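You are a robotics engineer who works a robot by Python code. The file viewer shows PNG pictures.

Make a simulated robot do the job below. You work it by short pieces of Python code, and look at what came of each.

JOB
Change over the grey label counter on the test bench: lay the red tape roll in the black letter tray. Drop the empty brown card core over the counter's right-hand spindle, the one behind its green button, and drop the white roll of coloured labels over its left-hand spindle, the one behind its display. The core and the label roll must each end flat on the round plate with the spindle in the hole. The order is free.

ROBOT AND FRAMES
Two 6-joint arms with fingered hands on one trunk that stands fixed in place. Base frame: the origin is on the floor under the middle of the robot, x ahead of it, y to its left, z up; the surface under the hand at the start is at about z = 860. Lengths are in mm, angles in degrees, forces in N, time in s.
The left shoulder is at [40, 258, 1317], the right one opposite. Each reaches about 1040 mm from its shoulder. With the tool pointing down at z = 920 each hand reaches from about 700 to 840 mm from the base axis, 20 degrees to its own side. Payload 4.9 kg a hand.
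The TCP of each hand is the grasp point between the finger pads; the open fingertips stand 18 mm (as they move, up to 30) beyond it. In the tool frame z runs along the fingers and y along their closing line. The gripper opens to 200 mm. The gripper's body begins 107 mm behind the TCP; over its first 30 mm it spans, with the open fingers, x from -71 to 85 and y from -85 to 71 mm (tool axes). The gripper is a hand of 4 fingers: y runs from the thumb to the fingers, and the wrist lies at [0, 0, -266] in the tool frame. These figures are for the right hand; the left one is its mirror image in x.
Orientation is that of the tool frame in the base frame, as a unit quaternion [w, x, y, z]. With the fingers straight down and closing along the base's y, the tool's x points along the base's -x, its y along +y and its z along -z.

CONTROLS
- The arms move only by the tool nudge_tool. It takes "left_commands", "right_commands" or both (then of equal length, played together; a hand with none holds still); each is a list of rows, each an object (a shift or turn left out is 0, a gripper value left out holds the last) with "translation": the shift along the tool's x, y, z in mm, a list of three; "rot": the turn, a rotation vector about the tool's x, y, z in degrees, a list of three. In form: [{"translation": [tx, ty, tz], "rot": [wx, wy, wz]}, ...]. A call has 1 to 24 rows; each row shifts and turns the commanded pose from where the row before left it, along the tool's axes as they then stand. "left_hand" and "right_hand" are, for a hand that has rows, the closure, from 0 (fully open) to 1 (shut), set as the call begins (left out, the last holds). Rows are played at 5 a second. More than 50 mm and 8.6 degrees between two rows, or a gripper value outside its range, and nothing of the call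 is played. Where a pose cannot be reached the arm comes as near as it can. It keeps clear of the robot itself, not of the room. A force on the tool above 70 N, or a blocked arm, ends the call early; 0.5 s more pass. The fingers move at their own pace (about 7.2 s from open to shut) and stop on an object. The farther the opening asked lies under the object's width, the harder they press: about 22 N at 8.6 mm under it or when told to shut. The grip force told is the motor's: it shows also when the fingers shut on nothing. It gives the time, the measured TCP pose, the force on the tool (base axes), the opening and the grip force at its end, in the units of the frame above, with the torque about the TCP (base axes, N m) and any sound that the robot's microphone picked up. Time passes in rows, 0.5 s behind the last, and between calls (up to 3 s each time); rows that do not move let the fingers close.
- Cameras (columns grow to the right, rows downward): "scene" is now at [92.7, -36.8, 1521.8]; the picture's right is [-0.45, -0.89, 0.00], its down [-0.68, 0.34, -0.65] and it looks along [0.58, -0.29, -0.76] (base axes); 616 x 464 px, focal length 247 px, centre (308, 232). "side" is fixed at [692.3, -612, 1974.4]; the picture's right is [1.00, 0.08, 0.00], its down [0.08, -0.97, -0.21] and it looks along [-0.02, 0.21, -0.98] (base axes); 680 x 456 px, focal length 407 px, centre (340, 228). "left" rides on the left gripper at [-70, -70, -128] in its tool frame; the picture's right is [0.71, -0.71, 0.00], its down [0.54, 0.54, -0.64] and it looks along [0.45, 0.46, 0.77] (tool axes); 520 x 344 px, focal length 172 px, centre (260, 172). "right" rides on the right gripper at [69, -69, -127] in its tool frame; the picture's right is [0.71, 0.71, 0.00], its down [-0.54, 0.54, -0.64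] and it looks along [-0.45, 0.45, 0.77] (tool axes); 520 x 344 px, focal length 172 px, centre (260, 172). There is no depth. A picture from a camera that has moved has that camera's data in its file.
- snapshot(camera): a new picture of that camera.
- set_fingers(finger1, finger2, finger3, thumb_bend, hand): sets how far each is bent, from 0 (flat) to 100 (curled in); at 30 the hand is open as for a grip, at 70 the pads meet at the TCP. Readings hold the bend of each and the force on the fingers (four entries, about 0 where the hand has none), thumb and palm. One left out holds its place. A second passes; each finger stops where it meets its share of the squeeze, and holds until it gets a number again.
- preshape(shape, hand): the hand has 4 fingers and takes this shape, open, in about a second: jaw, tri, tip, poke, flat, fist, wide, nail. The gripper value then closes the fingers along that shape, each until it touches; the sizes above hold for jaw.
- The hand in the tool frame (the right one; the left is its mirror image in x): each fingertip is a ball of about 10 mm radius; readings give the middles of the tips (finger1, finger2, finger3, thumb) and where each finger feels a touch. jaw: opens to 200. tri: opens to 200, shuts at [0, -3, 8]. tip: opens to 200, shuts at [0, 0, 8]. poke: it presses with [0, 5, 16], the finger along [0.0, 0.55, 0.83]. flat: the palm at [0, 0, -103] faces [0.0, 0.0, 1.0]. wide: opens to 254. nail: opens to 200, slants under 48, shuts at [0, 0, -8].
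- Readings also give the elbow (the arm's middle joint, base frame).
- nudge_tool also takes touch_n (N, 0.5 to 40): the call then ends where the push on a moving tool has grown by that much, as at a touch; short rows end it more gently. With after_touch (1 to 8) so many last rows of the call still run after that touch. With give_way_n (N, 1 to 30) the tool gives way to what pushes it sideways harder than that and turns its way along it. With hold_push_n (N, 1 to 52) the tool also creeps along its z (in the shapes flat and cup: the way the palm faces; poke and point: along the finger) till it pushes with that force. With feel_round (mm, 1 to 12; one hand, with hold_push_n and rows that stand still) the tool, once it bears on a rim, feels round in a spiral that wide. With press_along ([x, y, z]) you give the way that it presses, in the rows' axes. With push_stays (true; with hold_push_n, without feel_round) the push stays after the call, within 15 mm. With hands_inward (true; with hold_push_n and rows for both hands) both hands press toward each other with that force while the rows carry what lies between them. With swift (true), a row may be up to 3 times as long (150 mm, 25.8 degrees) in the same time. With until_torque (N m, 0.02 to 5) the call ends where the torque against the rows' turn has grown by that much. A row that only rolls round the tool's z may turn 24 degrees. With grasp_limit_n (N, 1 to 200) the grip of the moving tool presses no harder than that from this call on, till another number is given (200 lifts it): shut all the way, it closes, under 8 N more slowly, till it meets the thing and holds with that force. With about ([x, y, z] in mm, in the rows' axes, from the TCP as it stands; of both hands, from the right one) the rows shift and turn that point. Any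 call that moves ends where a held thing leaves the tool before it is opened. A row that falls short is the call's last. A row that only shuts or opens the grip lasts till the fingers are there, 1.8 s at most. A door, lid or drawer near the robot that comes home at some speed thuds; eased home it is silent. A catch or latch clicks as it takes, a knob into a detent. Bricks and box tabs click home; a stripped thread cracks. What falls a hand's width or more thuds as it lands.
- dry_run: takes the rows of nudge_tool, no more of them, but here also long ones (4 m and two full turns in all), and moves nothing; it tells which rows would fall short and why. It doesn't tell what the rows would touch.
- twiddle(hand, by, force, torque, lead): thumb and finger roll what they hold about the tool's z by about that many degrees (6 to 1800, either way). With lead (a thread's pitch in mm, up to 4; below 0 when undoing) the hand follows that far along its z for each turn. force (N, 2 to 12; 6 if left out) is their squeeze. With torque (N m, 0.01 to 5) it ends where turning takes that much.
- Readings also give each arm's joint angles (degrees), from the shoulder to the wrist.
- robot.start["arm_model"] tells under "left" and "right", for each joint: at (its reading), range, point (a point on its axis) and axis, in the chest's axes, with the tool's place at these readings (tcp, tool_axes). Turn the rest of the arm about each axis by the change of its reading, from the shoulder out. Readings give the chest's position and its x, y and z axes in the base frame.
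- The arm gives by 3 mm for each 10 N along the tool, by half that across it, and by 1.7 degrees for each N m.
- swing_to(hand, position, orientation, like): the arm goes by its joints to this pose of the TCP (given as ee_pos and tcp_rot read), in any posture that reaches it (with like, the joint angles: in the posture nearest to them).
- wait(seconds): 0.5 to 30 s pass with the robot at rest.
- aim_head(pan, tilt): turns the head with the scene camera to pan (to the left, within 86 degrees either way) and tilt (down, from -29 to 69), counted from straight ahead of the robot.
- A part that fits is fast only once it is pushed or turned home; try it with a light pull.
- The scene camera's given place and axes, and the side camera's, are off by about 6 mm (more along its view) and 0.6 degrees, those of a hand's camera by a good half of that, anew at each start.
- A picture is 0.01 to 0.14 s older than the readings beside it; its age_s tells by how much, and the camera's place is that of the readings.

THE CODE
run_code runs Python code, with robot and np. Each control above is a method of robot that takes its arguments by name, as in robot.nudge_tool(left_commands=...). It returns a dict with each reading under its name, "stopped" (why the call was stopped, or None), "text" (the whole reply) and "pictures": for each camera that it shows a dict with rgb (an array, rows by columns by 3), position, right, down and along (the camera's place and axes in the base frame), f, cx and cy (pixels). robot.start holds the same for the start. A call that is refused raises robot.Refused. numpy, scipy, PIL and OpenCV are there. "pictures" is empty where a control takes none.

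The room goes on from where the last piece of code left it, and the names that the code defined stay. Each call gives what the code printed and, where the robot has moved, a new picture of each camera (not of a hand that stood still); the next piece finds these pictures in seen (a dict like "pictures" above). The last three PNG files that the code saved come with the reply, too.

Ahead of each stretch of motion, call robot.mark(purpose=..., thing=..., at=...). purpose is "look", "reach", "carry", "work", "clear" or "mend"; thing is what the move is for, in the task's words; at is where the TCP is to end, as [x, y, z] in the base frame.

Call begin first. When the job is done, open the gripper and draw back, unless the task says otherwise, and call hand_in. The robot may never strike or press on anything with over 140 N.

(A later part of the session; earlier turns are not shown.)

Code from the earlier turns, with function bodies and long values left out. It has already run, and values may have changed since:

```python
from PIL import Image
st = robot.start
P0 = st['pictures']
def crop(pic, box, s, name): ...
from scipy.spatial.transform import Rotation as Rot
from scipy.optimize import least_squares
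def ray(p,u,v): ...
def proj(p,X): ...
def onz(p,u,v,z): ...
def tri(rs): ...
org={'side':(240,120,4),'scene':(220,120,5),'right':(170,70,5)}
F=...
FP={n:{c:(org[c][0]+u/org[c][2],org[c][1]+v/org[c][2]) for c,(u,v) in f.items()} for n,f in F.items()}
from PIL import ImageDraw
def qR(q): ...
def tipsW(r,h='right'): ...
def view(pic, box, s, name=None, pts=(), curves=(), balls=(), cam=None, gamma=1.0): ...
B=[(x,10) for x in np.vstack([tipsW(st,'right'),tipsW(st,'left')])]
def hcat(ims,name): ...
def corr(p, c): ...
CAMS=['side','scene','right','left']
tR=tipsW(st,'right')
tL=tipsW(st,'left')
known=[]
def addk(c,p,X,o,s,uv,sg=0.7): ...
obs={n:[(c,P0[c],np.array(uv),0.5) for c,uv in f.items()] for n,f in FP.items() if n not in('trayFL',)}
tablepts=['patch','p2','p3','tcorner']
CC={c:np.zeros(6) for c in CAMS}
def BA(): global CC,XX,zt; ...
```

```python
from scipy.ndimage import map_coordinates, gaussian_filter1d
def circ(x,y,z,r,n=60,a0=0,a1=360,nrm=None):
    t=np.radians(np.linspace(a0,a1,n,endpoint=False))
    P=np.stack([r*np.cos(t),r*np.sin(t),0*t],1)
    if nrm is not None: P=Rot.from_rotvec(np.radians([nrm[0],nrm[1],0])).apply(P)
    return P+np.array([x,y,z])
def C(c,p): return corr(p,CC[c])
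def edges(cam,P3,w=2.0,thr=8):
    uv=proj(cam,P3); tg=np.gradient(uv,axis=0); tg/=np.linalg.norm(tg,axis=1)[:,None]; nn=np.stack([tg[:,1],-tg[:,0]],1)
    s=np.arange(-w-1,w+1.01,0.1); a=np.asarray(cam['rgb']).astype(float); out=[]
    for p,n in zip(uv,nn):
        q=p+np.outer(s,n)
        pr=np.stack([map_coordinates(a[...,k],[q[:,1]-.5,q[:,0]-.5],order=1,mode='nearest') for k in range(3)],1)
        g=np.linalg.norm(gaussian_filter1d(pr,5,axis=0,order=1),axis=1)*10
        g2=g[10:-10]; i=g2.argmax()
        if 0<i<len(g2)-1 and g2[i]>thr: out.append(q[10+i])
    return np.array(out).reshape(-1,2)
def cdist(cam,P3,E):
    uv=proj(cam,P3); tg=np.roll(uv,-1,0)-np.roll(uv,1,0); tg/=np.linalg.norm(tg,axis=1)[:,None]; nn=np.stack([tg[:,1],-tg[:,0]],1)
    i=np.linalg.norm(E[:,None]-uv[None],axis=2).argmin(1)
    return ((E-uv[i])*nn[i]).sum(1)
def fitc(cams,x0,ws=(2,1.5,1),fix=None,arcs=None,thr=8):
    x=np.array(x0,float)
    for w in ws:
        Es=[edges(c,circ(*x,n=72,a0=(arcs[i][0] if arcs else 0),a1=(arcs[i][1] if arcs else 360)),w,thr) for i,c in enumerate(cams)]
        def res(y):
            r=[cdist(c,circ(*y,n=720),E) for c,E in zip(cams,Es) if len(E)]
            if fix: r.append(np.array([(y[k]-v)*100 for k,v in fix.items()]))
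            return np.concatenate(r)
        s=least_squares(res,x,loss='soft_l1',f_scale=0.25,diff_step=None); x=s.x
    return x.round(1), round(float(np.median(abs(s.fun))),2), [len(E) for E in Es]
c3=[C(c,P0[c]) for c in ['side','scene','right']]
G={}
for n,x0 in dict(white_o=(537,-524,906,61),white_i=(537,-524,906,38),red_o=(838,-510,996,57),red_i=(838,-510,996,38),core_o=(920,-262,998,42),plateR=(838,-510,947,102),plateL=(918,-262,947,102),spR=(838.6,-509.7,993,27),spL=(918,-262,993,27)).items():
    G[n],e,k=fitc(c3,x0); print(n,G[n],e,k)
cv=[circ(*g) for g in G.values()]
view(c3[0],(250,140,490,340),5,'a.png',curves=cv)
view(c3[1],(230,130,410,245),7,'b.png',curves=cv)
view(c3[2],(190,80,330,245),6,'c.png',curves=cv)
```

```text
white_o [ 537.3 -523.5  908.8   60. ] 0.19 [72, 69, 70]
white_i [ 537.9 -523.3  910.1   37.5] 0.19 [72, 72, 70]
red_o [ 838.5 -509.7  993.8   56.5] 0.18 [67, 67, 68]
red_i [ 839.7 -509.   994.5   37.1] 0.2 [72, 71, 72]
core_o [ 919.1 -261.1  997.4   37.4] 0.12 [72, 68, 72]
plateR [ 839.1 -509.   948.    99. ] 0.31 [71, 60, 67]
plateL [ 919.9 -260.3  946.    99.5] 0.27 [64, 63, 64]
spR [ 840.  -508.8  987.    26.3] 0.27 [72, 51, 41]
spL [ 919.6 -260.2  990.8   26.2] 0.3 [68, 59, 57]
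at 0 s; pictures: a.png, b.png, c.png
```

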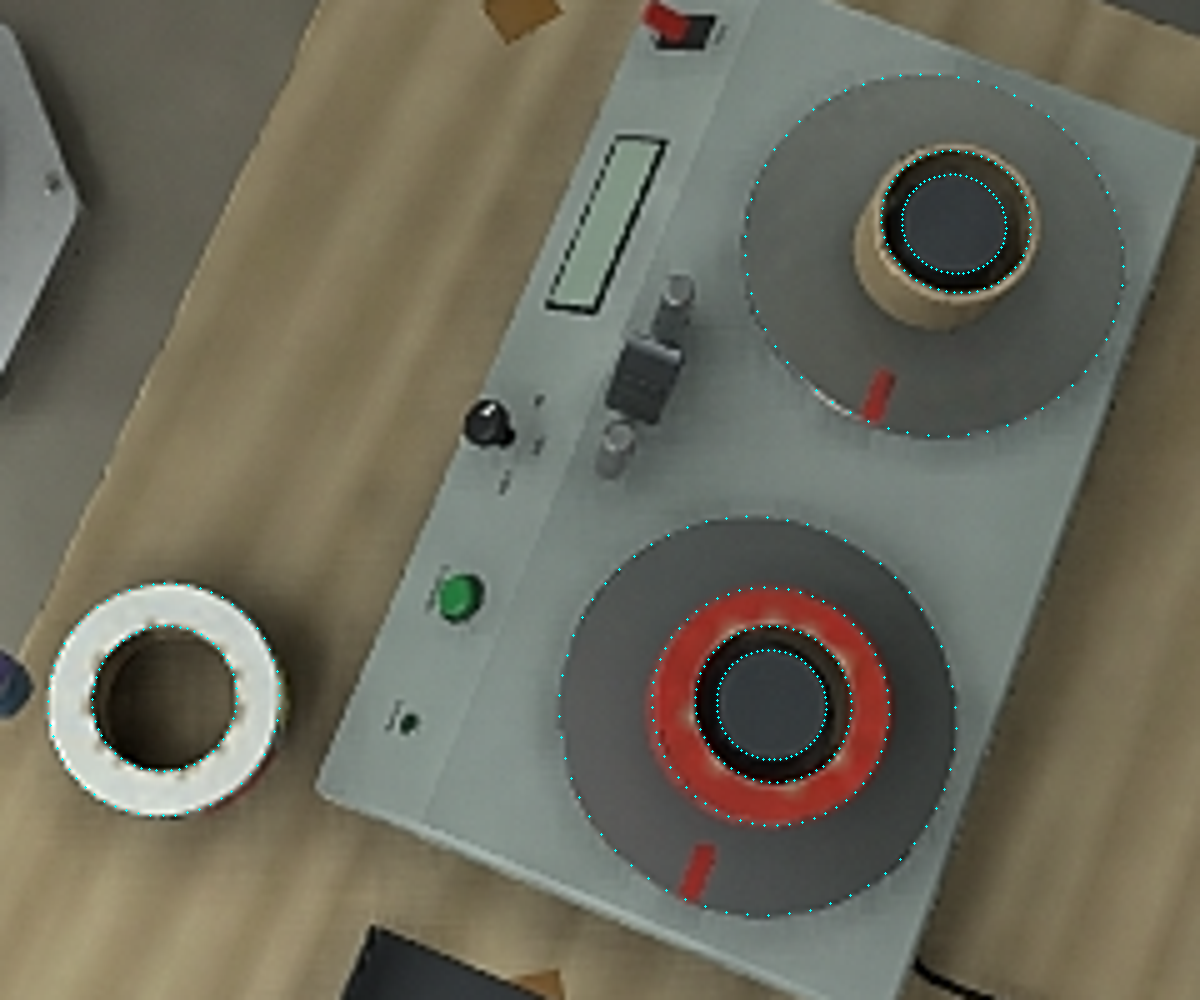

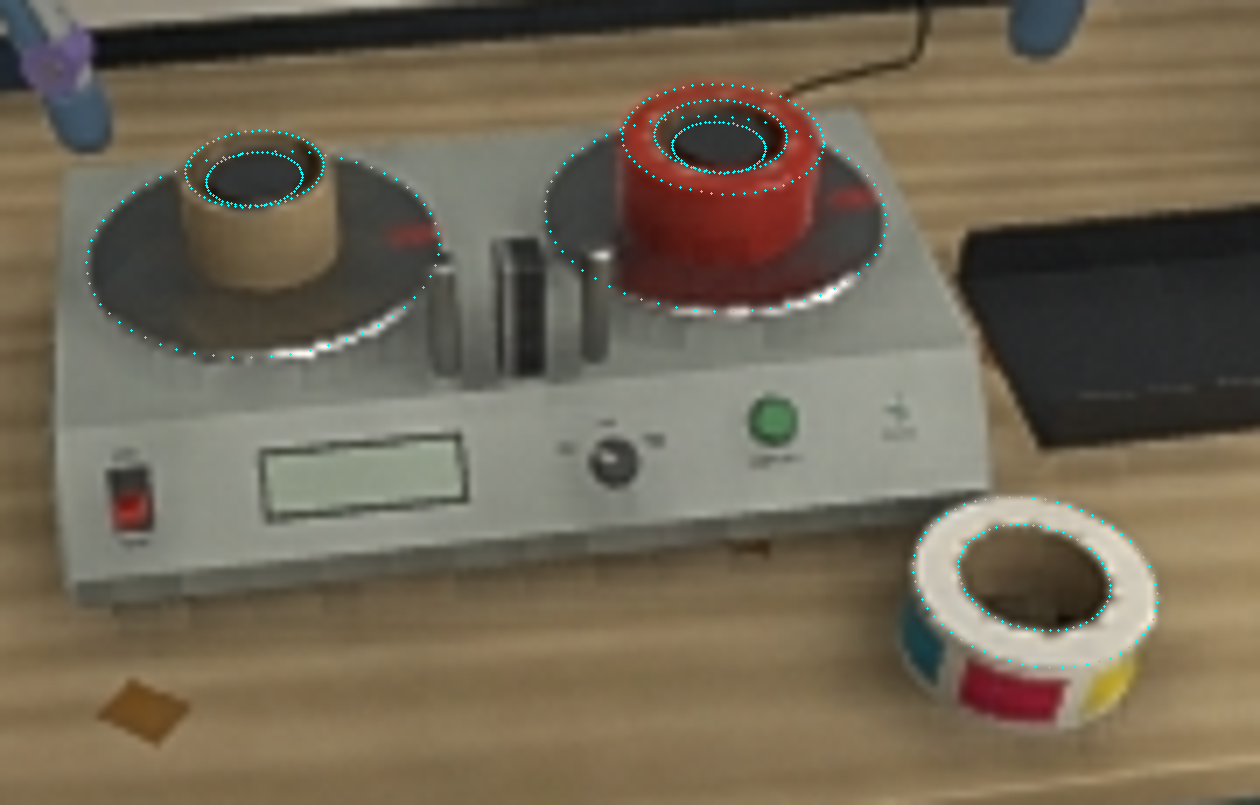

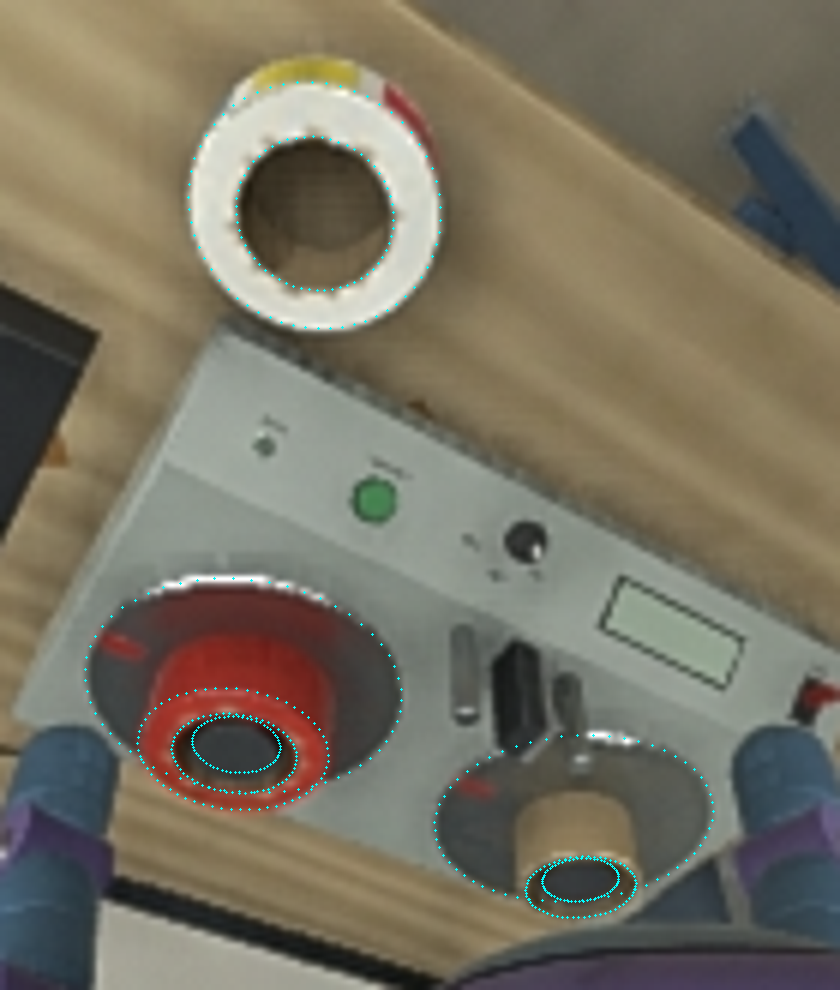

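```python
AM=st['arm_model']['right']; CH=np.array(st['chest position'])
def FK(q,full=False):
    R=np.eye(3);t=np.zeros(3);pts=[]
    for i in range(7):
        a=np.array(AM['axis'][i]);p=np.array(AM['point'][i]);pts.append(R@p+t+CH)
        if np.linalg.norm(a)<.5: continue
        Ri=Rot.from_rotvec(a/np.linalg.norm(a)*np.radians(q[i]-AM['at'][i])).as_matrix()
        t=t+R@(p-Ri@p);R=R@Ri
    P=R@np.array(AM['tcp'])+t+CH; RR=R@np.array(AM['tool_axes']).T
    return (P,RR,np.array(pts)) if full else (P,RR)
IDX=[0,1,3,4,5,6]; RG=np.array(AM['range'])[IDX]
def IK(P,R,q0):
    def f(x):
        q=np.zeros(7);q[IDX]=x;p,r=FK(q)
        return np.concatenate([p-P,300*Rot.from_matrix(R.T@r).as_rotvec()])
    s=least_squares(f,np.clip(np.array(q0,float)[IDX],RG[:,0]+.1,RG[:,1]-.1),bounds=(RG[:,0],RG[:,1]))
    q=np.zeros(7);q[IDX]=s.x;return q,np.linalg.norm(s.fun)
def ori(az,th):
    a,t=np.radians([az,th]);e=np.array([np.cos(a),np.sin(a),0]);k=np.array([0,0,1.])
    z=np.sin(t)*e-np.cos(t)*k;u=np.cos(t)*e+np.sin(t)*k;v=np.cross(u,z)
    return np.stack([(v-u)/2**.5,(v+u)/2**.5,z],1)
def ev(az): return np.array([np.cos(np.radians(az)),np.sin(np.radians(az)),0])
def Rq(R): x,y,z,w=Rot.from_matrix(R).as_quat(); return [float(w),float(x),float(y),float(z)]
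print(ori(14.5,0).round(3),np.linalg.det(ori(14.5,0)))
SH=np.array(AM['point'][1])+CH
for e in [2,5,10,15,20,25,30,40]:
    q=np.array(AM['at']);q[3]=e;print(e,np.linalg.norm(FK(q,True)[2][5]-SH).round(1),end='; ')
print()
tray=[onz(c3[0],250+u/6,300+v/6,895) for u,v in [(447,149),(816,309),(599,883),(217,706)]]
print(np.round(tray),np.mean(tray,0),[np.linalg.norm(tray[i]-tray[i-1]).round() for i in range(4)],np.degrees(np.arctan2(*(tray[1]-tray[0])[1::-1])))
for n,a,b in [('post1',(250+678/5,140+291/5),(230+442/7,130+260/7)),('post2',(250+618/5,140+437/5),(230+600/7,130+250/7)),('block',(250+646/5,140+372/5),(230+517/7,130+255/7))]:
    print(n,tri([ray(c3[0],*a),ray(c3[1],*b)]))
rng=np.random.default_rng(0)
def allsol(P,R):
    out=[]
    for i in range(25):
        q0=np.zeros(7);q0[IDX]=rng.uniform(RG[:,0],RG[:,1]);q,e=IK(P,R,q0)
        if e<.5 and not any(np.abs(q-o).max()<2 for o in out): out.append(q)
    return out
for n,P,az,th in [('prered',(815,-502,1080),-18,18),('red',(833,-507.5,994),-18,18),('tray',(700,-752,910),-24,18),('core',(911,-261,995),0,24.5),('white',(505,-515,907),-15,18)]:
    R=ori(az,th);P=np.array(P,float)
    print(n,np.linalg.norm(P-266*R[:,2]-SH).round(1))
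    for q in allsol(P,R): print('   ',q.round(0))
```

```text
[[-0.862  0.508  0.   ]
 [ 0.508  0.862  0.   ]
 [ 0.     0.    -1.   ]] 0.9999999999999998
2 772.0; 5 773.1; 10 773.8; 15 772.9; 20 770.7; 25 766.9; 30 761.7; 40 747.0; 
[[ 655. -628.  895.]
 [ 816. -681.  895.]
 [ 742. -909.  895.]
 [ 581. -856.  895.]] [ 698.59219296 -768.78733853  895.        ] [np.float64(240.0), np.float64(170.0), np.float64(240.0), np.float64(169.0)] -18.08865892946803
post1 (array([ 781.15947923, -312.39362514, 1008.81428321]), [0.1, 0.1])
post2 (array([ 756.21126833, -388.43139632, 1007.36042072]), [0.5, 0.5])
block (array([ 769.8049723 , -351.65190183, 1005.90507074]), [2.8, 2.8])
prered 732.1
    [ 66.  19.   0.  48. 147. 118.  99.]
    [  66.   19.    0.   48.   47. -118.   -1.]
red 753.9
    [  65.   18.    0.   36.   38. -101.  -11.]
    [ 65.  18.   0.  36. 156. 101. 107.]
tray 761.4
    [ 56.  39.   0.  30.  50. -88. -28.]
core 766.5
    [ 71.   0.   0.  25.  25. -85. -21.]
    [ 71.   0.   0.  25. 155.  85. 110.]
white 479.6
    [-32. 107.   0. 113.  86. -49.  23.]
    [-12.  73.   0. 113.  83. -85.  19.]
    [ -12.   73.    0.  113. -146.   85.  150.]
at 0 s; pictures: none, as the robot has not moved
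```

```python
qs=np.array(st['right_joint angles'])
for P in [(815,-502,1080),(790,-494,1120)]:
    R=ori(-18,18);q1,e=IK(np.array(P,float),R,[66,19,0,48,47,-118,-1]);print(P,q1.round(),e)
    for s in np.linspace(0,1,11):
        p,r,pts=FK(qs+(q1-qs)*s,True); print(round(s,1),p.round(),r[:,2].round(2),'elbow',pts[3].round(),'wrist',pts[5].round())
def rel(P0_,R0,P1,R1):
    return dict(translation=[float(x) for x in R0.T@(np.array(P1)-P0_)],rot=[float(x) for x in np.degrees(Rot.from_matrix(R0.T@R1).as_rotvec())])
r=robot.dry_run(right_commands=[rel(np.array(st['right_ee_pos']),qR(st['right_tcp_rot']),(815,-502,1080),ori(-18,18))])
print(r['text'])
view(c3[1],(400,0,616,220),5,'a.png')
```

```text
(815, -502, 1080) [  66.   19.    0.   48.   47. -118.   -1.] 7.133489386625176e-13
0.0 [ 435. -497. 1258.] [ 0. -0. -1.] elbow [  43. -574. 1518.] wrist [ 435. -497. 1524.]
0.1 [ 536. -479. 1307.] [ 0.41  0.3  -0.86] elbow [  37. -604. 1459.] wrist [ 426. -558. 1536.]
0.2 [ 618. -489. 1405.] [ 0.74  0.48 -0.47] elbow [  44. -624. 1398.] wrist [ 421. -616. 1530.]
0.3 [ 665. -554. 1515.] [0.91 0.42 0.02] elbow [  64. -631. 1338.] wrist [ 424. -665. 1509.]
0.4 [ 678. -667. 1584.] [0.9  0.13 0.41] elbow [  97. -627. 1283.] wrist [ 439. -702. 1475.]
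0.5 [ 681. -796. 1573.] [ 0.8  -0.28  0.52] elbow [ 139. -610. 1237.] wrist [ 467. -720. 1435.]
0.6 [ 697. -886. 1481.] [ 0.7  -0.63  0.33] elbow [ 187. -582. 1203.] wrist [ 510. -718. 1394.]
0.7 [ 734. -896. 1342.] [ 0.64 -0.76 -0.06] elbow [ 239. -544. 1182.] wrist [ 564. -693. 1359.]
0.8 [ 781. -816. 1207.] [ 0.59 -0.65 -0.48] elbow [ 290. -497. 1175.] wrist [ 624. -644. 1335.]
0.9 [ 813. -670. 1115.] [ 0.48 -0.37 -0.79] elbow [ 336. -442. 1181.] wrist [ 684. -571. 1326.]
1.0 [ 815. -502. 1080.] [ 0.29 -0.1  -0.95] elbow [ 373. -380. 1200.] wrist [ 737. -477. 1333.]
(790, -494, 1120) [  64.   20.    0.   57.   56. -131.    7.] 6.673563195211427e-13
0.0 [ 435. -497. 1258.] [ 0. -0. -1.] elbow [  43. -574. 1518.] wrist [ 435. -497. 1524.]
0.1 [ 536. -469. 1305.] [ 0.41  0.31 -0.86] elbow [  37. -604. 1460.] wrist [ 427. -552. 1532.]
0.2 [ 619. -470. 1405.] [ 0.74  0.5  -0.45] elbow [  44. -623. 1399.] wrist [ 422. -602. 1526.]
0.3 [ 665. -529. 1521.] [0.9  0.44 0.05] elbow [  64. -631. 1339.] wrist [ 426. -645. 1506.]
0.4 [ 677. -641. 1594.] [0.89 0.13 0.44] elbow [  95. -627. 1284.] wrist [ 441. -675. 1478.]
0.5 [ 679. -769. 1585.] [ 0.79 -0.3   0.53] elbow [ 136. -611. 1238.] wrist [ 468. -690. 1444.]
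0.6 [ 694. -857. 1492.] [ 0.7  -0.64  0.31] elbow [ 183. -584. 1202.] wrist [ 507. -687. 1411.]
0.7 [ 729. -863. 1356.] [ 0.65 -0.75 -0.1 ] elbow [ 233. -547. 1179.] wrist [ 556. -663. 1384.]
0.8 [ 768. -781. 1228.] [ 0.6  -0.61 -0.52] elbow [ 283. -500. 1169.] wrist [ 610. -619. 1366.]
0.9 [ 791. -643. 1147.] [ 0.48 -0.34 -0.81] elbow [ 329. -446. 1174.] wrist [ 664. -553. 1362.]
1.0 [ 790. -494. 1120.] [ 0.29 -0.1  -0.95] elbow [ 367. -386. 1190.] wrist [ 712. -469. 1373.]
right hand would fall short: row 1 (row 1: joint 2 at its end (1 is at the shoulder); short by 208.0 mm and 18.0 degrees; another posture of the arm reaches the last pose)
right fingertips at the last pose, as now bent (base frame): [[772.0, -407.0, 1049.0], [912.0, -452.0, 1096.0], [864.0, -598.0, 1096.0], [724.0, -554.0, 1048.0]]
at 0 s; pictures: scene, side, a.png
```

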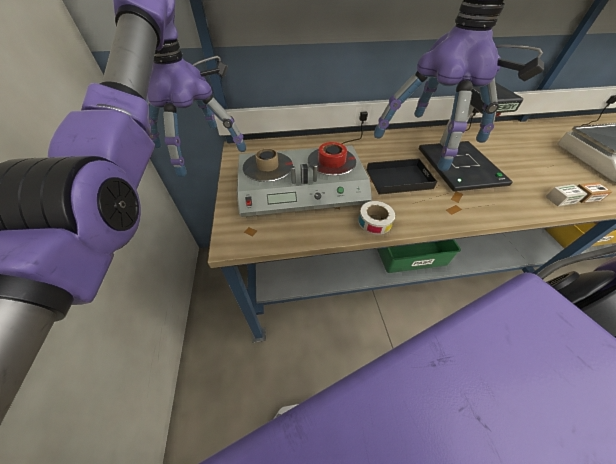

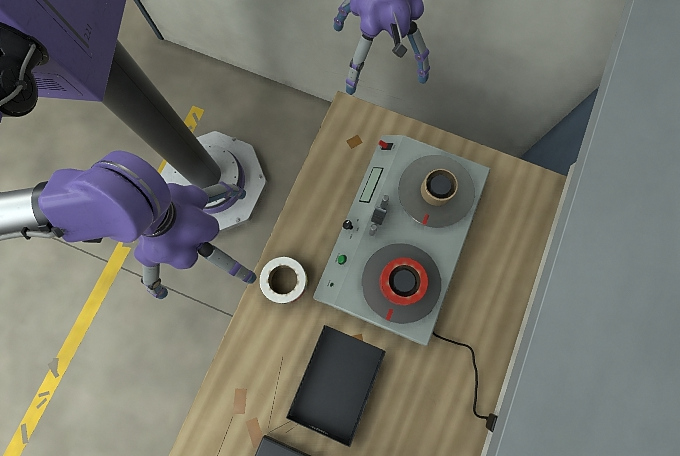

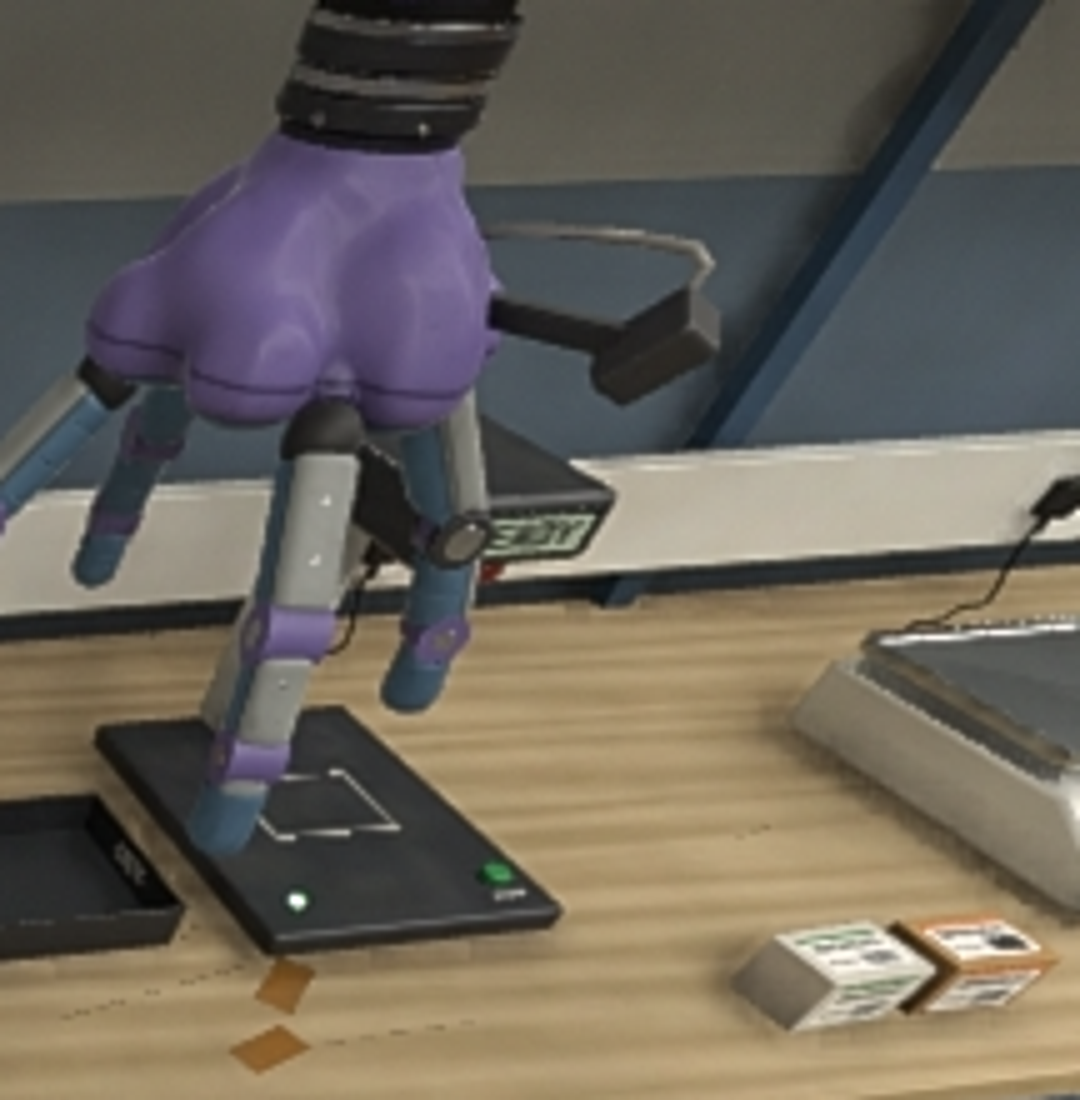

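```python
from scipy.optimize import minimize
goal=np.array([815,-502,1080.]);Rg=ori(-18,18)
def swingpath(q1,n=13): return [FK(qs+(q1-qs)*s) for s in np.linspace(0,1,n)]
def segd(p,a,b):
    t=np.clip((p-a)@(b-a)/((b-a)@(b-a)),0,1);return np.linalg.norm(p-a-t*(b-a))
def cost(x,pr=False):
    q=np.zeros(7);q[IDX]=x;pa=swingpath(q);P=np.array([p for p,r in pa])
    L=np.linalg.norm(np.diff(P,axis=0),axis=1).sum()+np.linalg.norm(P[-1]-goal)
    Rs=[r for p,r in pa]+[Rg];A=sum(np.degrees(Rot.from_matrix(a.T@b).magnitude()) for a,b in zip(Rs,Rs[1:]))
    dev=max(segd(p,P[0],P[-1]) for p in P)
    if pr: print(q.round(),'L',round(L),'ang',round(A),'dev',round(dev),P[-1].round(),pa[-1][1][:,2].round(2))
    return L+2*A+5*max(0,dev-150)+5*max(0,1170-P[:,2].min())
best=None
for x0 in [[20,70,80,40,-50,20],[0,70,100,0,-40,50]]:
    s=minimize(cost,x0,method='L-BFGS-B',bounds=[(-60,160),(0,72),(30,140),(-160,160),(-150,-35),(-170,170)],options=dict(maxiter=40))
    cost(s.x,True)
    if best is None or s.fun<best.fun: best=s
qe=np.zeros(7);qe[IDX]=best.x
for p,r in swingpath(qe): print(p.round(),r[:,2].round(2))
from scipy.spatial.transform import Slerp
p0,r0=FK(qe);sl=Slerp([0,1],Rot.from_matrix([r0,Rg]));q=qe
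for s in np.linspace(0,1,9):
    q,e=IK(p0+(goal-p0)*s,sl(s).as_matrix(),q);print(q.round(),round(e,1))
```

```text
[ -3.  56.   0. 127.  26. -36.  21.] L 779 ang 223 dev 150 [ 660. -338. 1179.] [ 0.98  0.19 -0.11]
[-10.  69.   0. 121.  -6. -35.  50.] L 653 ang 210 dev 150 [ 675. -442. 1170.] [ 1.   -0.01 -0.04]
[ 435. -497. 1258.] [ 0. -0. -1.]
[ 467. -462. 1230.] [ 0.1   0.15 -0.98]
[ 499. -423. 1211.] [ 0.2   0.3  -0.93]
[ 528. -384. 1202.] [ 0.3   0.45 -0.84]
[ 556. -350. 1204.] [ 0.4   0.57 -0.72]
[ 582. -325. 1213.] [ 0.5   0.65 -0.56]
[ 607. -311. 1226.] [ 0.6   0.69 -0.4 ]
[ 630. -311. 1238.] [ 0.7   0.67 -0.25]
[ 651. -323. 1245.] [ 0.8   0.59 -0.11]
[ 667. -345. 1244.] [ 0.88  0.47 -0.02]
[ 678. -376. 1232.] [0.95 0.32 0.02]
[ 681. -409. 1207.] [0.99 0.15 0.02]
[ 675. -442. 1170.] [ 1.   -0.01 -0.04]
[-10.  69.   0. 121.  -6. -35.  50.] 0.0
[ -1.  61.   0. 119.  24. -43.  22.] 0.0
[  9.  52.   0. 116.  42. -58.   8.] 0.0
[ 18.  44.   0. 110.  51. -75.   2.] 0.0
[ 27.  37.   0. 103.  56. -90.   1.] 0.0
[  36.   31.    0.   94.   57. -103.    2.] 0.0
[  45.   26.    0.   82.   57. -113.    2.] 0.0
[  54.   22.    0.   68.   54. -119.    2.] 0.0
[  66.   19.    0.   48.   47. -118.   -1.] 0.0
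at 0 s; pictures: none, as the robot has not moved
```

```python
def show(r):
    global last
    last=r
    R=qR(r['right_tcp_rot']);z=R[:,2]
    print('t',r['t'],'stopped',r['stopped'],'pos',r['right_ee_pos'],'tilt',np.degrees(np.arccos(-z[2])).round(1),'az',np.degrees(np.arctan2(z[1],z[0])).round(1))
    for k in r:
        if k not in('t','stopped','text','pictures','right_ee_pos','right_tcp_rot','chest position','chest axes','head pan, tilt') and not k.startswith('left'): print('  ',k,r[k])
    print('   tipsW',tipsW(r).round(1).tolist())
qe=np.array([-6,66,0,120,4,-38,42.]);p0,r0=FK(qe);print(p0,r0[:,2])
robot.mark(purpose='reach',thing='red tape roll',at=[833,-508,994])
try:
    r=robot.swing_to(hand='right',position=[float(x) for x in p0],orientation=Rq(r0),like=[float(x) for x in qe]);show(r);print(r['text'][:300])
except robot.Refused as e: print('refused',e)
```

```text
[ 685.63980059 -460.14742364 1174.05631584] [ 0.99526542 -0.06384519 -0.07328415]
t 5.0 stopped None pos [687.0, -461.1, 1174.1] tilt 85.7 az -3.4
   right_ft_force [0.1, 0.2, -0.6]
   right_wrist_torque [0.02, 0.04, 0.0]
   right_finger_gap 200.1
   right_finger_force 0.1
   right_shape jaw
   right_bend [30.0, 30.0, 30.0, 30.0]
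   right_finger forces [0.0, 0.1, 0.1, 0.0, 0.0, 0.1]
   right_fingertips [[109.4, -0.1, 8.2], [-0.2, 109.3, 7.9], [-108.7, -0.2, 7.6], [0.1, -110.0, 7.7]]
   right_joint angles [-6.7, 67.2, 0.0, 120.2, 3.0, -37.9, 44.3]
   right_elbow [54.4, -602.0, 1172.4]
   tipsW [[695.2, -376.1, 1105.2], [705.3, -393.9, 1258.7], [694.5, -546.7, 1241.2], [684.2, -529.8, 1087.9]]
t: 5.0
left_ee_pos: [732.8, -37.3, 1195.2]
left_tcp_rot: [0.0, 0.262, 0.965, 0.0]
left_ft_force: [0.5, -0.1, 0.5]
left_wrist_torque: [-0.02, 0.0, -0.01]
left_finger_gap: 199.9
left_finger_force: 0.0
left_shape: jaw
left_bend: [30.0, 30.0, 30.0, 30.0]
left_finger forces: [0.0, 0.0, 0.1, 0.0, 0.0, 0.0
at 5 s; pictures: scene, right, side
```

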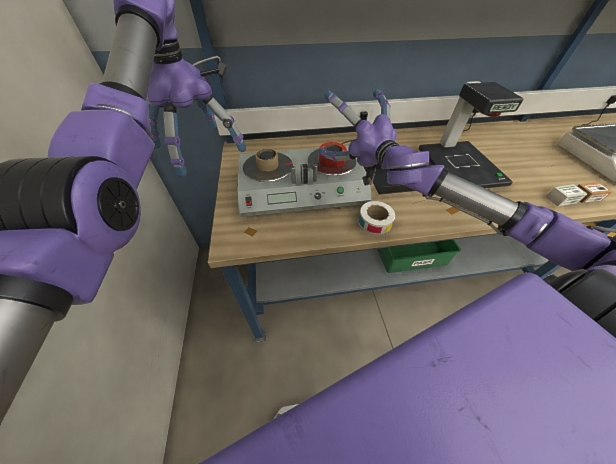

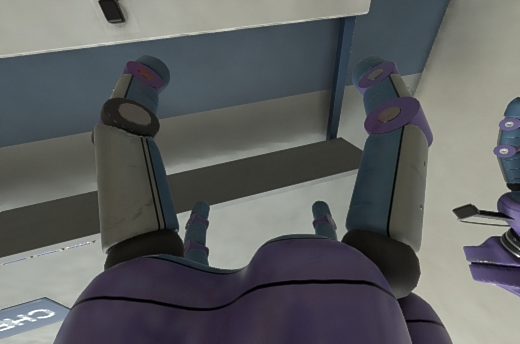

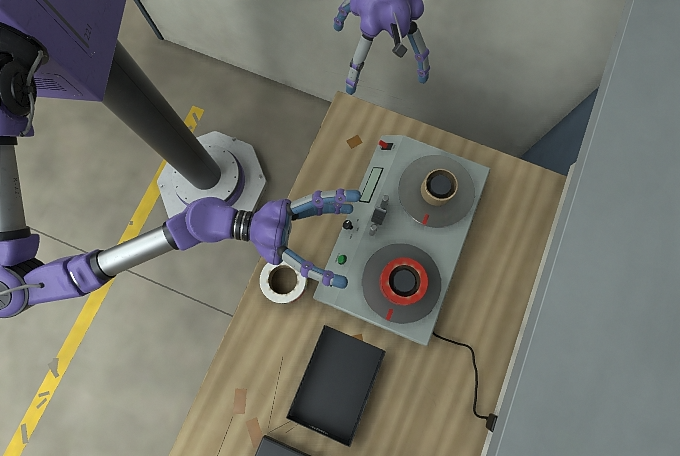

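```python
def cur(): return np.array(last['right_ee_pos'],float), qR(last['right_tcp_rot'])
def ease(n):
    s=np.linspace(0,1,n+1)[1:]; return 0.35*s+0.65*(0.5-0.5*np.cos(np.pi*s))
def line(P1,R1,n,start=None):
    p,r=start or cur(); sl=Slerp([0,1],Rot.from_matrix([r,R1]))
    return [(p+(np.array(P1,float)-p)*s,sl(min(s,1)).as_matrix()) for s in ease(n)]
def curve(wps,n,blend=30,start=None):
    # polyline through the waypoints with rounded corners
    W=[start or cur()]+[(np.array(p,float),r) for p,r in wps]
    d=np.concatenate([[0],np.cumsum([np.linalg.norm(b[0]-a[0])+1e-3 for a,b in zip(W,W[1:])])])
    s=np.linspace(0,d[-1],int(d[-1])+2)
    P=np.stack([np.interp(s,d,[w[0][k] for w in W]) for k in range(3)],1)
    V=np.array([Rot.from_matrix(W[0][1].T@w[1]).as_rotvec() for w in W]);V=np.stack([np.interp(s,d,V[:,k]) for k in range(3)],1)
    A=np.hstack([P,V]);b=min(blend,len(s)-2)
    Ap=np.vstack([2*A[0]-A[b:0:-1],A,2*A[-1]-A[-2:-b-2:-1]])
    A=np.stack([np.convolve(Ap[:,k],np.ones(2*b+1)/(2*b+1),'valid') for k in range(6)],1)
    out=[]
    for u in ease(n):
        a=np.array([np.interp(u*d[-1],s,A[:,k]) for k in range(6)]);out.append((a[:3],W[0][1]@Rot.from_rotvec(a[3:]).as_matrix()))
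    return out
def rows(poses):
    p,r=cur();out=[]
    for P,R in poses: out.append(rel(p,r,P,R));p,r=np.array(P,float),R
    return out
def go(poses,hand=None,still=0,**kw):
    rw=rows(poses)+[dict(translation=[0,0,0]) for _ in range(still)]
    d=robot.dry_run(right_commands=rw)['text']
    if 'fall short' in d and 'no row' not in d.lower(): print('NOT RUN',d);return None
    if hand is not None: kw['right_hand']=float(hand)
    r=robot.nudge_tool(right_commands=rw,**kw);show(r);return r
r=go(line((820,-503.3,1068),ori(-18,18),15),hand=0.29)
```

```text
t 8.5 stopped None pos [818.6, -502.5, 1068.4] tilt 18.0 az -17.9
   right_ft_force [-0.3, 0.2, -0.4]
   right_wrist_torque [-0.02, 0.03, 0.03]
   right_finger_gap 141.1
   right_finger_force 0.0
   right_shape jaw
   right_bend [42.0, 42.0, 42.0, 42.0]
   right_finger forces [0.0, 0.0, 0.0, 0.1, 0.1, 0.0]
   right_fingertips [[80.4, 0.0, 8.2], [-1.5, 79.6, 7.8], [-80.3, -0.2, 8.0], [0.6, -79.6, 9.0]]
   right_joint angles [65.1, 19.1, 0.0, 46.5, 46.1, -116.2, -2.6]
   right_elbow [374.3, -380.4, 1195.9]
   right joints allow a turn about the tool's z of [170.0, -170.0]
   tipsW [[787.3, -432.4, 1043.1], [889.9, -467.7, 1078.8], [854.5, -574.1, 1078.2], [752.6, -539.7, 1042.3]]
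at 8 s; pictures: scene, right, side
```

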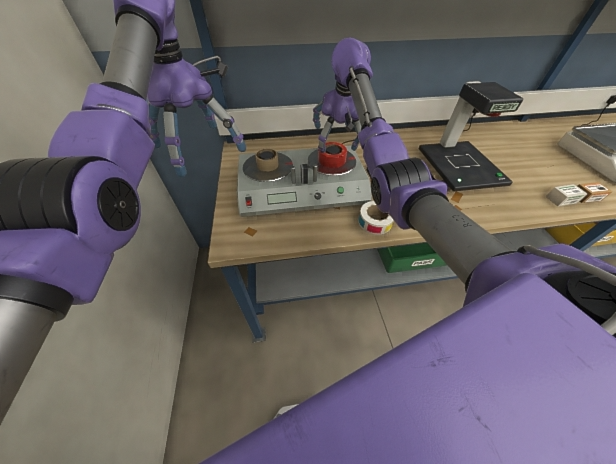

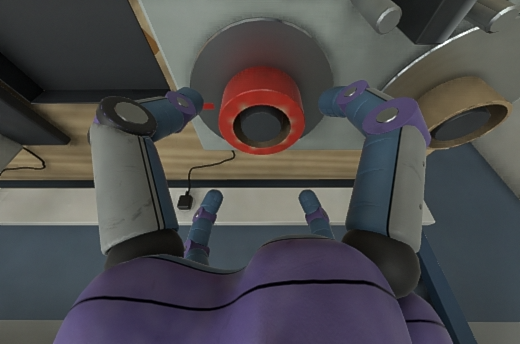

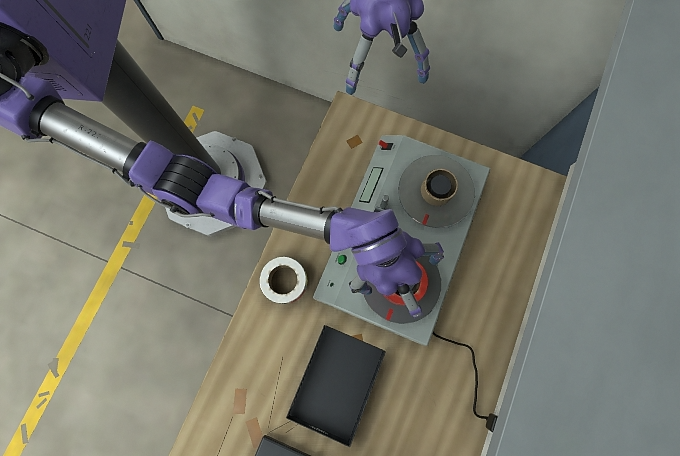

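```python
P1=dict(seen);r1=last
cv=[circ(839,-509.5,995,57),circ(839,-509.5,947,57),circ(839,-509.5,995,38),circ(839,-509.5,947,100),circ(839,-509.5,990,26),circ(919.3,-261,997,38),circ(919.3,-261,947,42),circ(919.3,-261,947,100)]
B=[(x,10) for x in tipsW(r1)]
view(C('right',P1['right']),(150,0,520,240),4,'a.png',curves=cv,balls=B,pts=[XX['markR'],XX['cornerBR'],XX['trayBL']])
hcat([view(C('scene',P1['scene']),(295,85,385,185),7,balls=B),view(C('side',P1['side']),(345,225,455,330),7,balls=B)],'b.png')
```

```text
at 8 s; pictures: a.png, b.png
```

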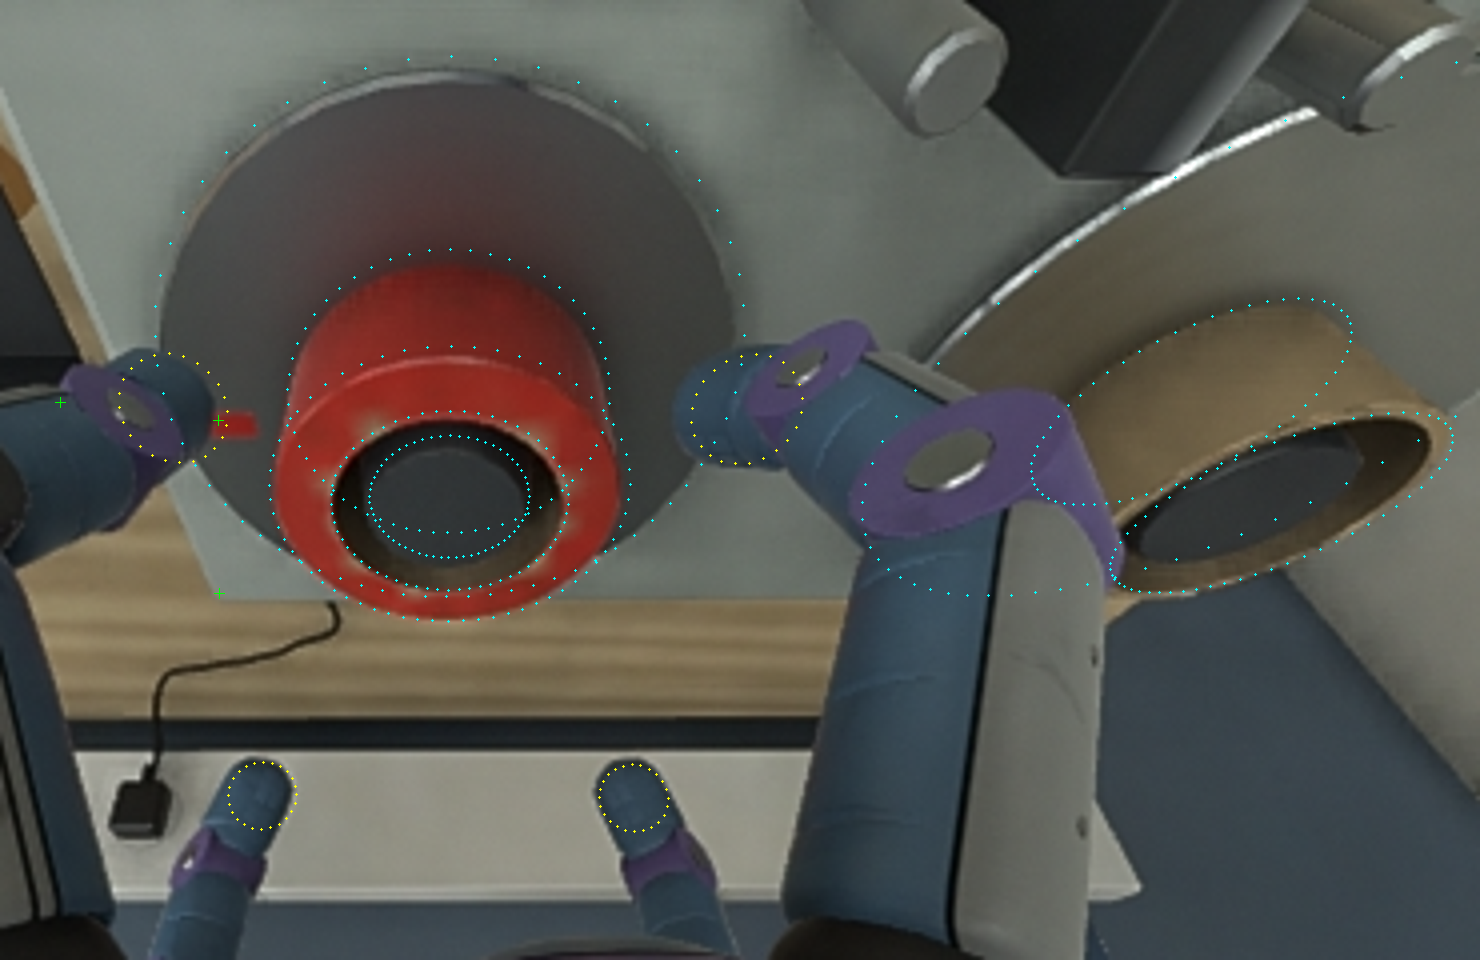

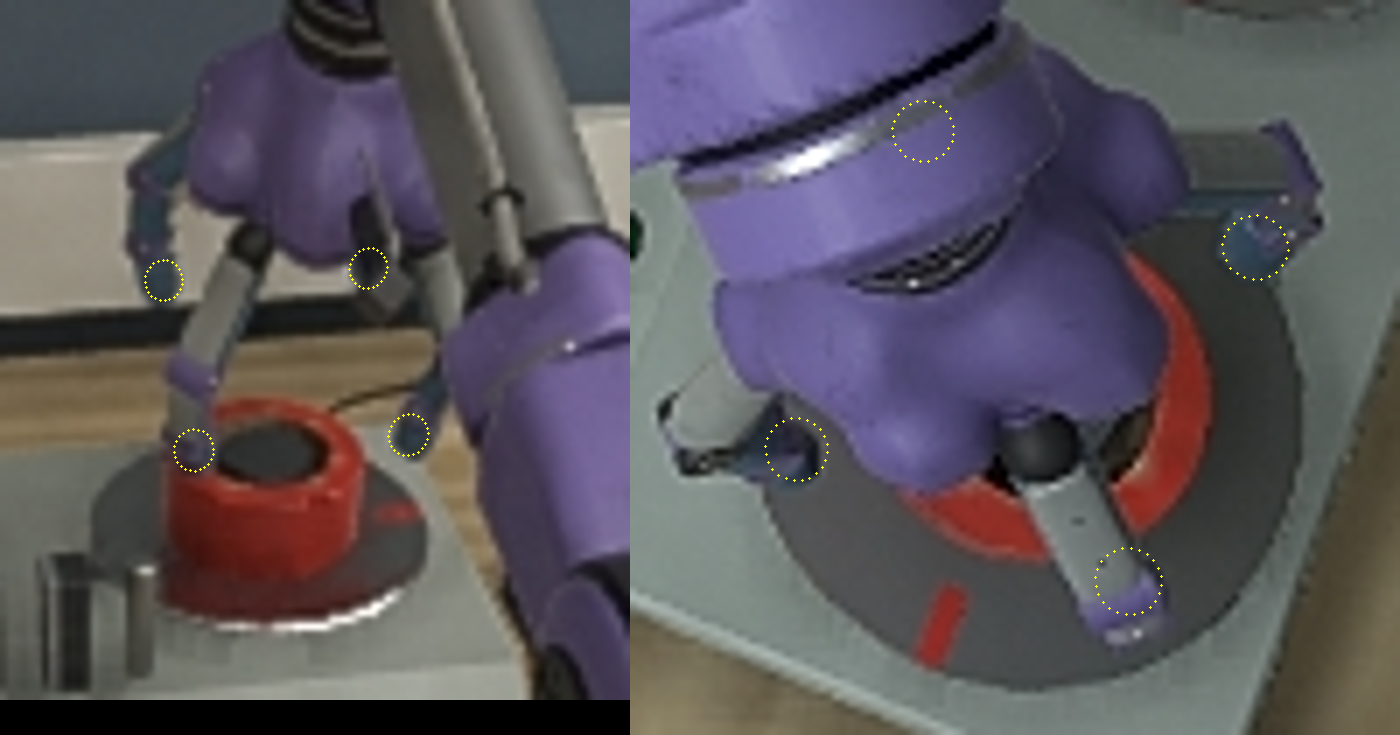

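```python
t1=tipsW(r1)
for X,uv,sg in zip(t1,[(732,409),(631,793),(259,792),(158,405)],[2,1,1,2]): addk('right',P1['right'],X,(150,0),4,uv,sg)
addk('scene',P1['scene'],t1[1],(295,85),7,(160,281));addk('scene',P1['scene'],t1[3],(295,85),7,(410,437))
addk('side',P1['side'],t1[1],(345,225),7,(1250-630,250))
obs['markR'].append(('right',P1['right'],np.array([150+214/4,425/4]),1.5))
obs['cornerBR'].append(('right',P1['right'],np.array([150+219/4,600/4]),0.6))
obs['post2']=[('side',P0['side'],np.array([250+618/5,140+437/5]),.5),('scene',P0['scene'],np.array([230+600/7,130+250/7]),.6),('right',P1['right'],np.array([150+956/4,84/4]),.7)]
# circles: name -> [params, [(cam,pic,edge points)]]
CI={}
for n,m in dict(white_o='white_o',white_i='white_i',red_o='red_o',red_i='red_i',core_i='core_o',plateR='plateR',plateL='plateL').items():
    CI[n]=[G[m].copy(),[(c,P0[c],edges(C(c,P0[c]),circ(*G[m],n=48),1.0)) for c in ['side','scene','right']]]
cr=C('right',P1['right'])
for n,x0,arc in [('red_o',(842,-511,995,56),(0,360)),('red_i',(841,-511,995,37),(0,360)),('plateR',(842,-511,947,99),(70,250)),('core_i',(918,-266,997,37),(0,360))]:
    x,e,k=fitc([cr],x0,fix={2:x0[2]},arcs=[arc]);print(n,x,e,k)
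    CI[n][1].append(('right',P1['right'],edges(cr,circ(*x,n=48,a0=arc[0],a1=arc[1]),1.0)))
def BA2(quiet=False):
    global CC,XX,zt,PO
    names=list(obs);cn=list(CI)
    hp=list({id(p):p for lst in [[(k[0],k[1]) for k in known],[(o[0],o[1]) for n in obs for o in obs[n]],[(o[0],o[1]) for n in CI for o in CI[n][1]]] for c,p in lst if c=='right'})
    x0=np.concatenate([CC[c] for c in CAMS]+[tri([ray(corr(p,CC[c]),*uv) for c,p,uv,s in obs[n]])[0] for n in names]+[CI[n][0] for n in cn]+[np.zeros(6*len(hp)),[860]])
    o1=24+3*len(names);o2=o1+4*len(cn)
    def res(x):
        cc={c:x[6*i:6*i+6] for i,c in enumerate(CAMS)}; r=[]; cache={}
        def g(c,p):
            if id(p) not in cache:
                k=cc[c]+(x[o2+6*hp.index(id(p)):][:6] if c=='right' else 0)
                cache[id(p)]=corr(p,k)
            return cache[id(p)]
        for c in CAMS:
            k=1 if c in('side','scene') else 0.6
            r+=list(cc[c]/(k*np.array([5,5,8,.5,.5,.5])))
        r+=list(x[o2:-1]/np.tile([.5,.5,.5,.08,.08,.08],len(hp)))
        for c,p,X,uv,sg in known: r+=list((proj(g(c,p),X)-uv)/sg)
        for i,n in enumerate(names):
            X=x[24+3*i:27+3*i]
            for c,p,uv,sg in obs[n]: r+=list((proj(g(c,p),X)-uv)/sg)
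            if n in tablepts: r.append((X[2]-x[-1])/0.7)
        for i,n in enumerate(cn):
            y=x[o1+4*i:o1+4*i+4]
            for c,p,E in CI[n][1]:
                cam=g(c,p);D=cam['along']+np.outer((E[:,0]-cam['cx'])/cam['f'],cam['right'])+np.outer((E[:,1]-cam['cy'])/cam['f'],cam['down'])
                Q=cam['position']+D*((y[2]-cam['position'][2])/D[:,2])[:,None];a=np.arctan2(Q[:,1]-y[1],Q[:,0]-y[0])
                f=lambda a:proj(cam,np.stack([y[0]+y[3]*np.cos(a),y[1]+y[3]*np.sin(a),y[2]+0*a],1))
                u=f(a);tg=f(a+.01)-u;tg/=np.linalg.norm(tg,axis=1)[:,None]
                r+=list(((E-u)[:,0]*tg[:,1]-(E-u)[:,1]*tg[:,0])/(1.5 if 'plate' in n else 0.9))
        r.append((x[-1]-860)/4)
        return np.array(r)
    s=least_squares(res,x0,loss='soft_l1',max_nfev=25)
    CC={c:s.x[6*i:6*i+6] for i,c in enumerate(CAMS)}
    XX={n:s.x[24+3*i:27+3*i] for i,n in enumerate(names)}; zt=s.x[-1]
    sd=np.sqrt(np.diag(np.linalg.pinv(s.jac.T@s.jac)))
    print('rms',np.sqrt(np.mean(s.fun**2)).round(2),'table',zt.round(1),sd[-1].round(1))
    for c in CAMS: print(c,CC[c].round(2))
    for i,n in enumerate(cn): CI[n][0]=s.x[o1+4*i:o1+4*i+4];print(n,CI[n][0].round(1),sd[o1+4*i:o1+4*i+4].round(1))
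    for n in ['markR','markL','post2']: print(n,XX[n].round(1))
BA2()
cr=C('right',P1['right'])
xs,e,k=fitc([cr,C('side',P0['side'])],(841,-510,990,27),ws=(1.5,1,1),thr=3);print('spindle',xs,e,k)
view(cr,(150,0,520,240),4,'a.png',curves=[circ(*CI[n][0]) for n in CI if 'white' not in n]+[circ(*xs)],balls=B,gamma=0.6)
```

```text
red_o [ 839.3 -510.7  995.    54.9] 0.14 [66]
red_i [ 840.4 -510.7  995.    37. ] 0.1 [72]
plateR [ 841.9 -511.3  947.    98.5] 0.21 [57]
core_i [ 918.5 -265.3  997.    37.2] 0.12 [64]
rms 0.33 table 858.8 1.9
side [-0.43 -3.3   4.29 -0.02  0.1  -0.32]
scene [-6.99 -0.49 -2.2  -0.23 -0.22 -0.56]
right [ 0.56 -1.06 -7.85  0.12 -0.24  0.08]
left [-2.22  1.6   3.97 -0.16 -0.14 -0.08]
white_o [ 538.2 -524.7  907.8   60.2] [0.8 0.7 1.3 0.3]
white_i [ 538.7 -524.5  909.1   37.6] [0.8 0.7 1.3 0.2]
red_o [ 840.6 -510.3  993.6   56.1] [0.9 0.6 1.  0.2]
red_i [ 841.1 -509.9  994.4   37.4] [0.9 0.6 1.  0.2]
core_i [ 920.6 -261.5  996.6   37.5] [1.1 0.7 1.1 0.2]
plateR [ 841.2 -510.1  948.1   99. ] [1.1 0.7 1.5 0.5]
plateL [ 921.6 -261.   945.5   99.8] [1.5 1.  1.8 0.6]
markR [ 815.1 -590.4  946.7]
markL [ 894.7 -341.9  946.5]
post2 [ 758.2 -389.1 1008. ]
spindle [ 840.4 -510.6  993.4   25.9] 0.2 [70, 72]
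at 8 s; pictures: a.png
```

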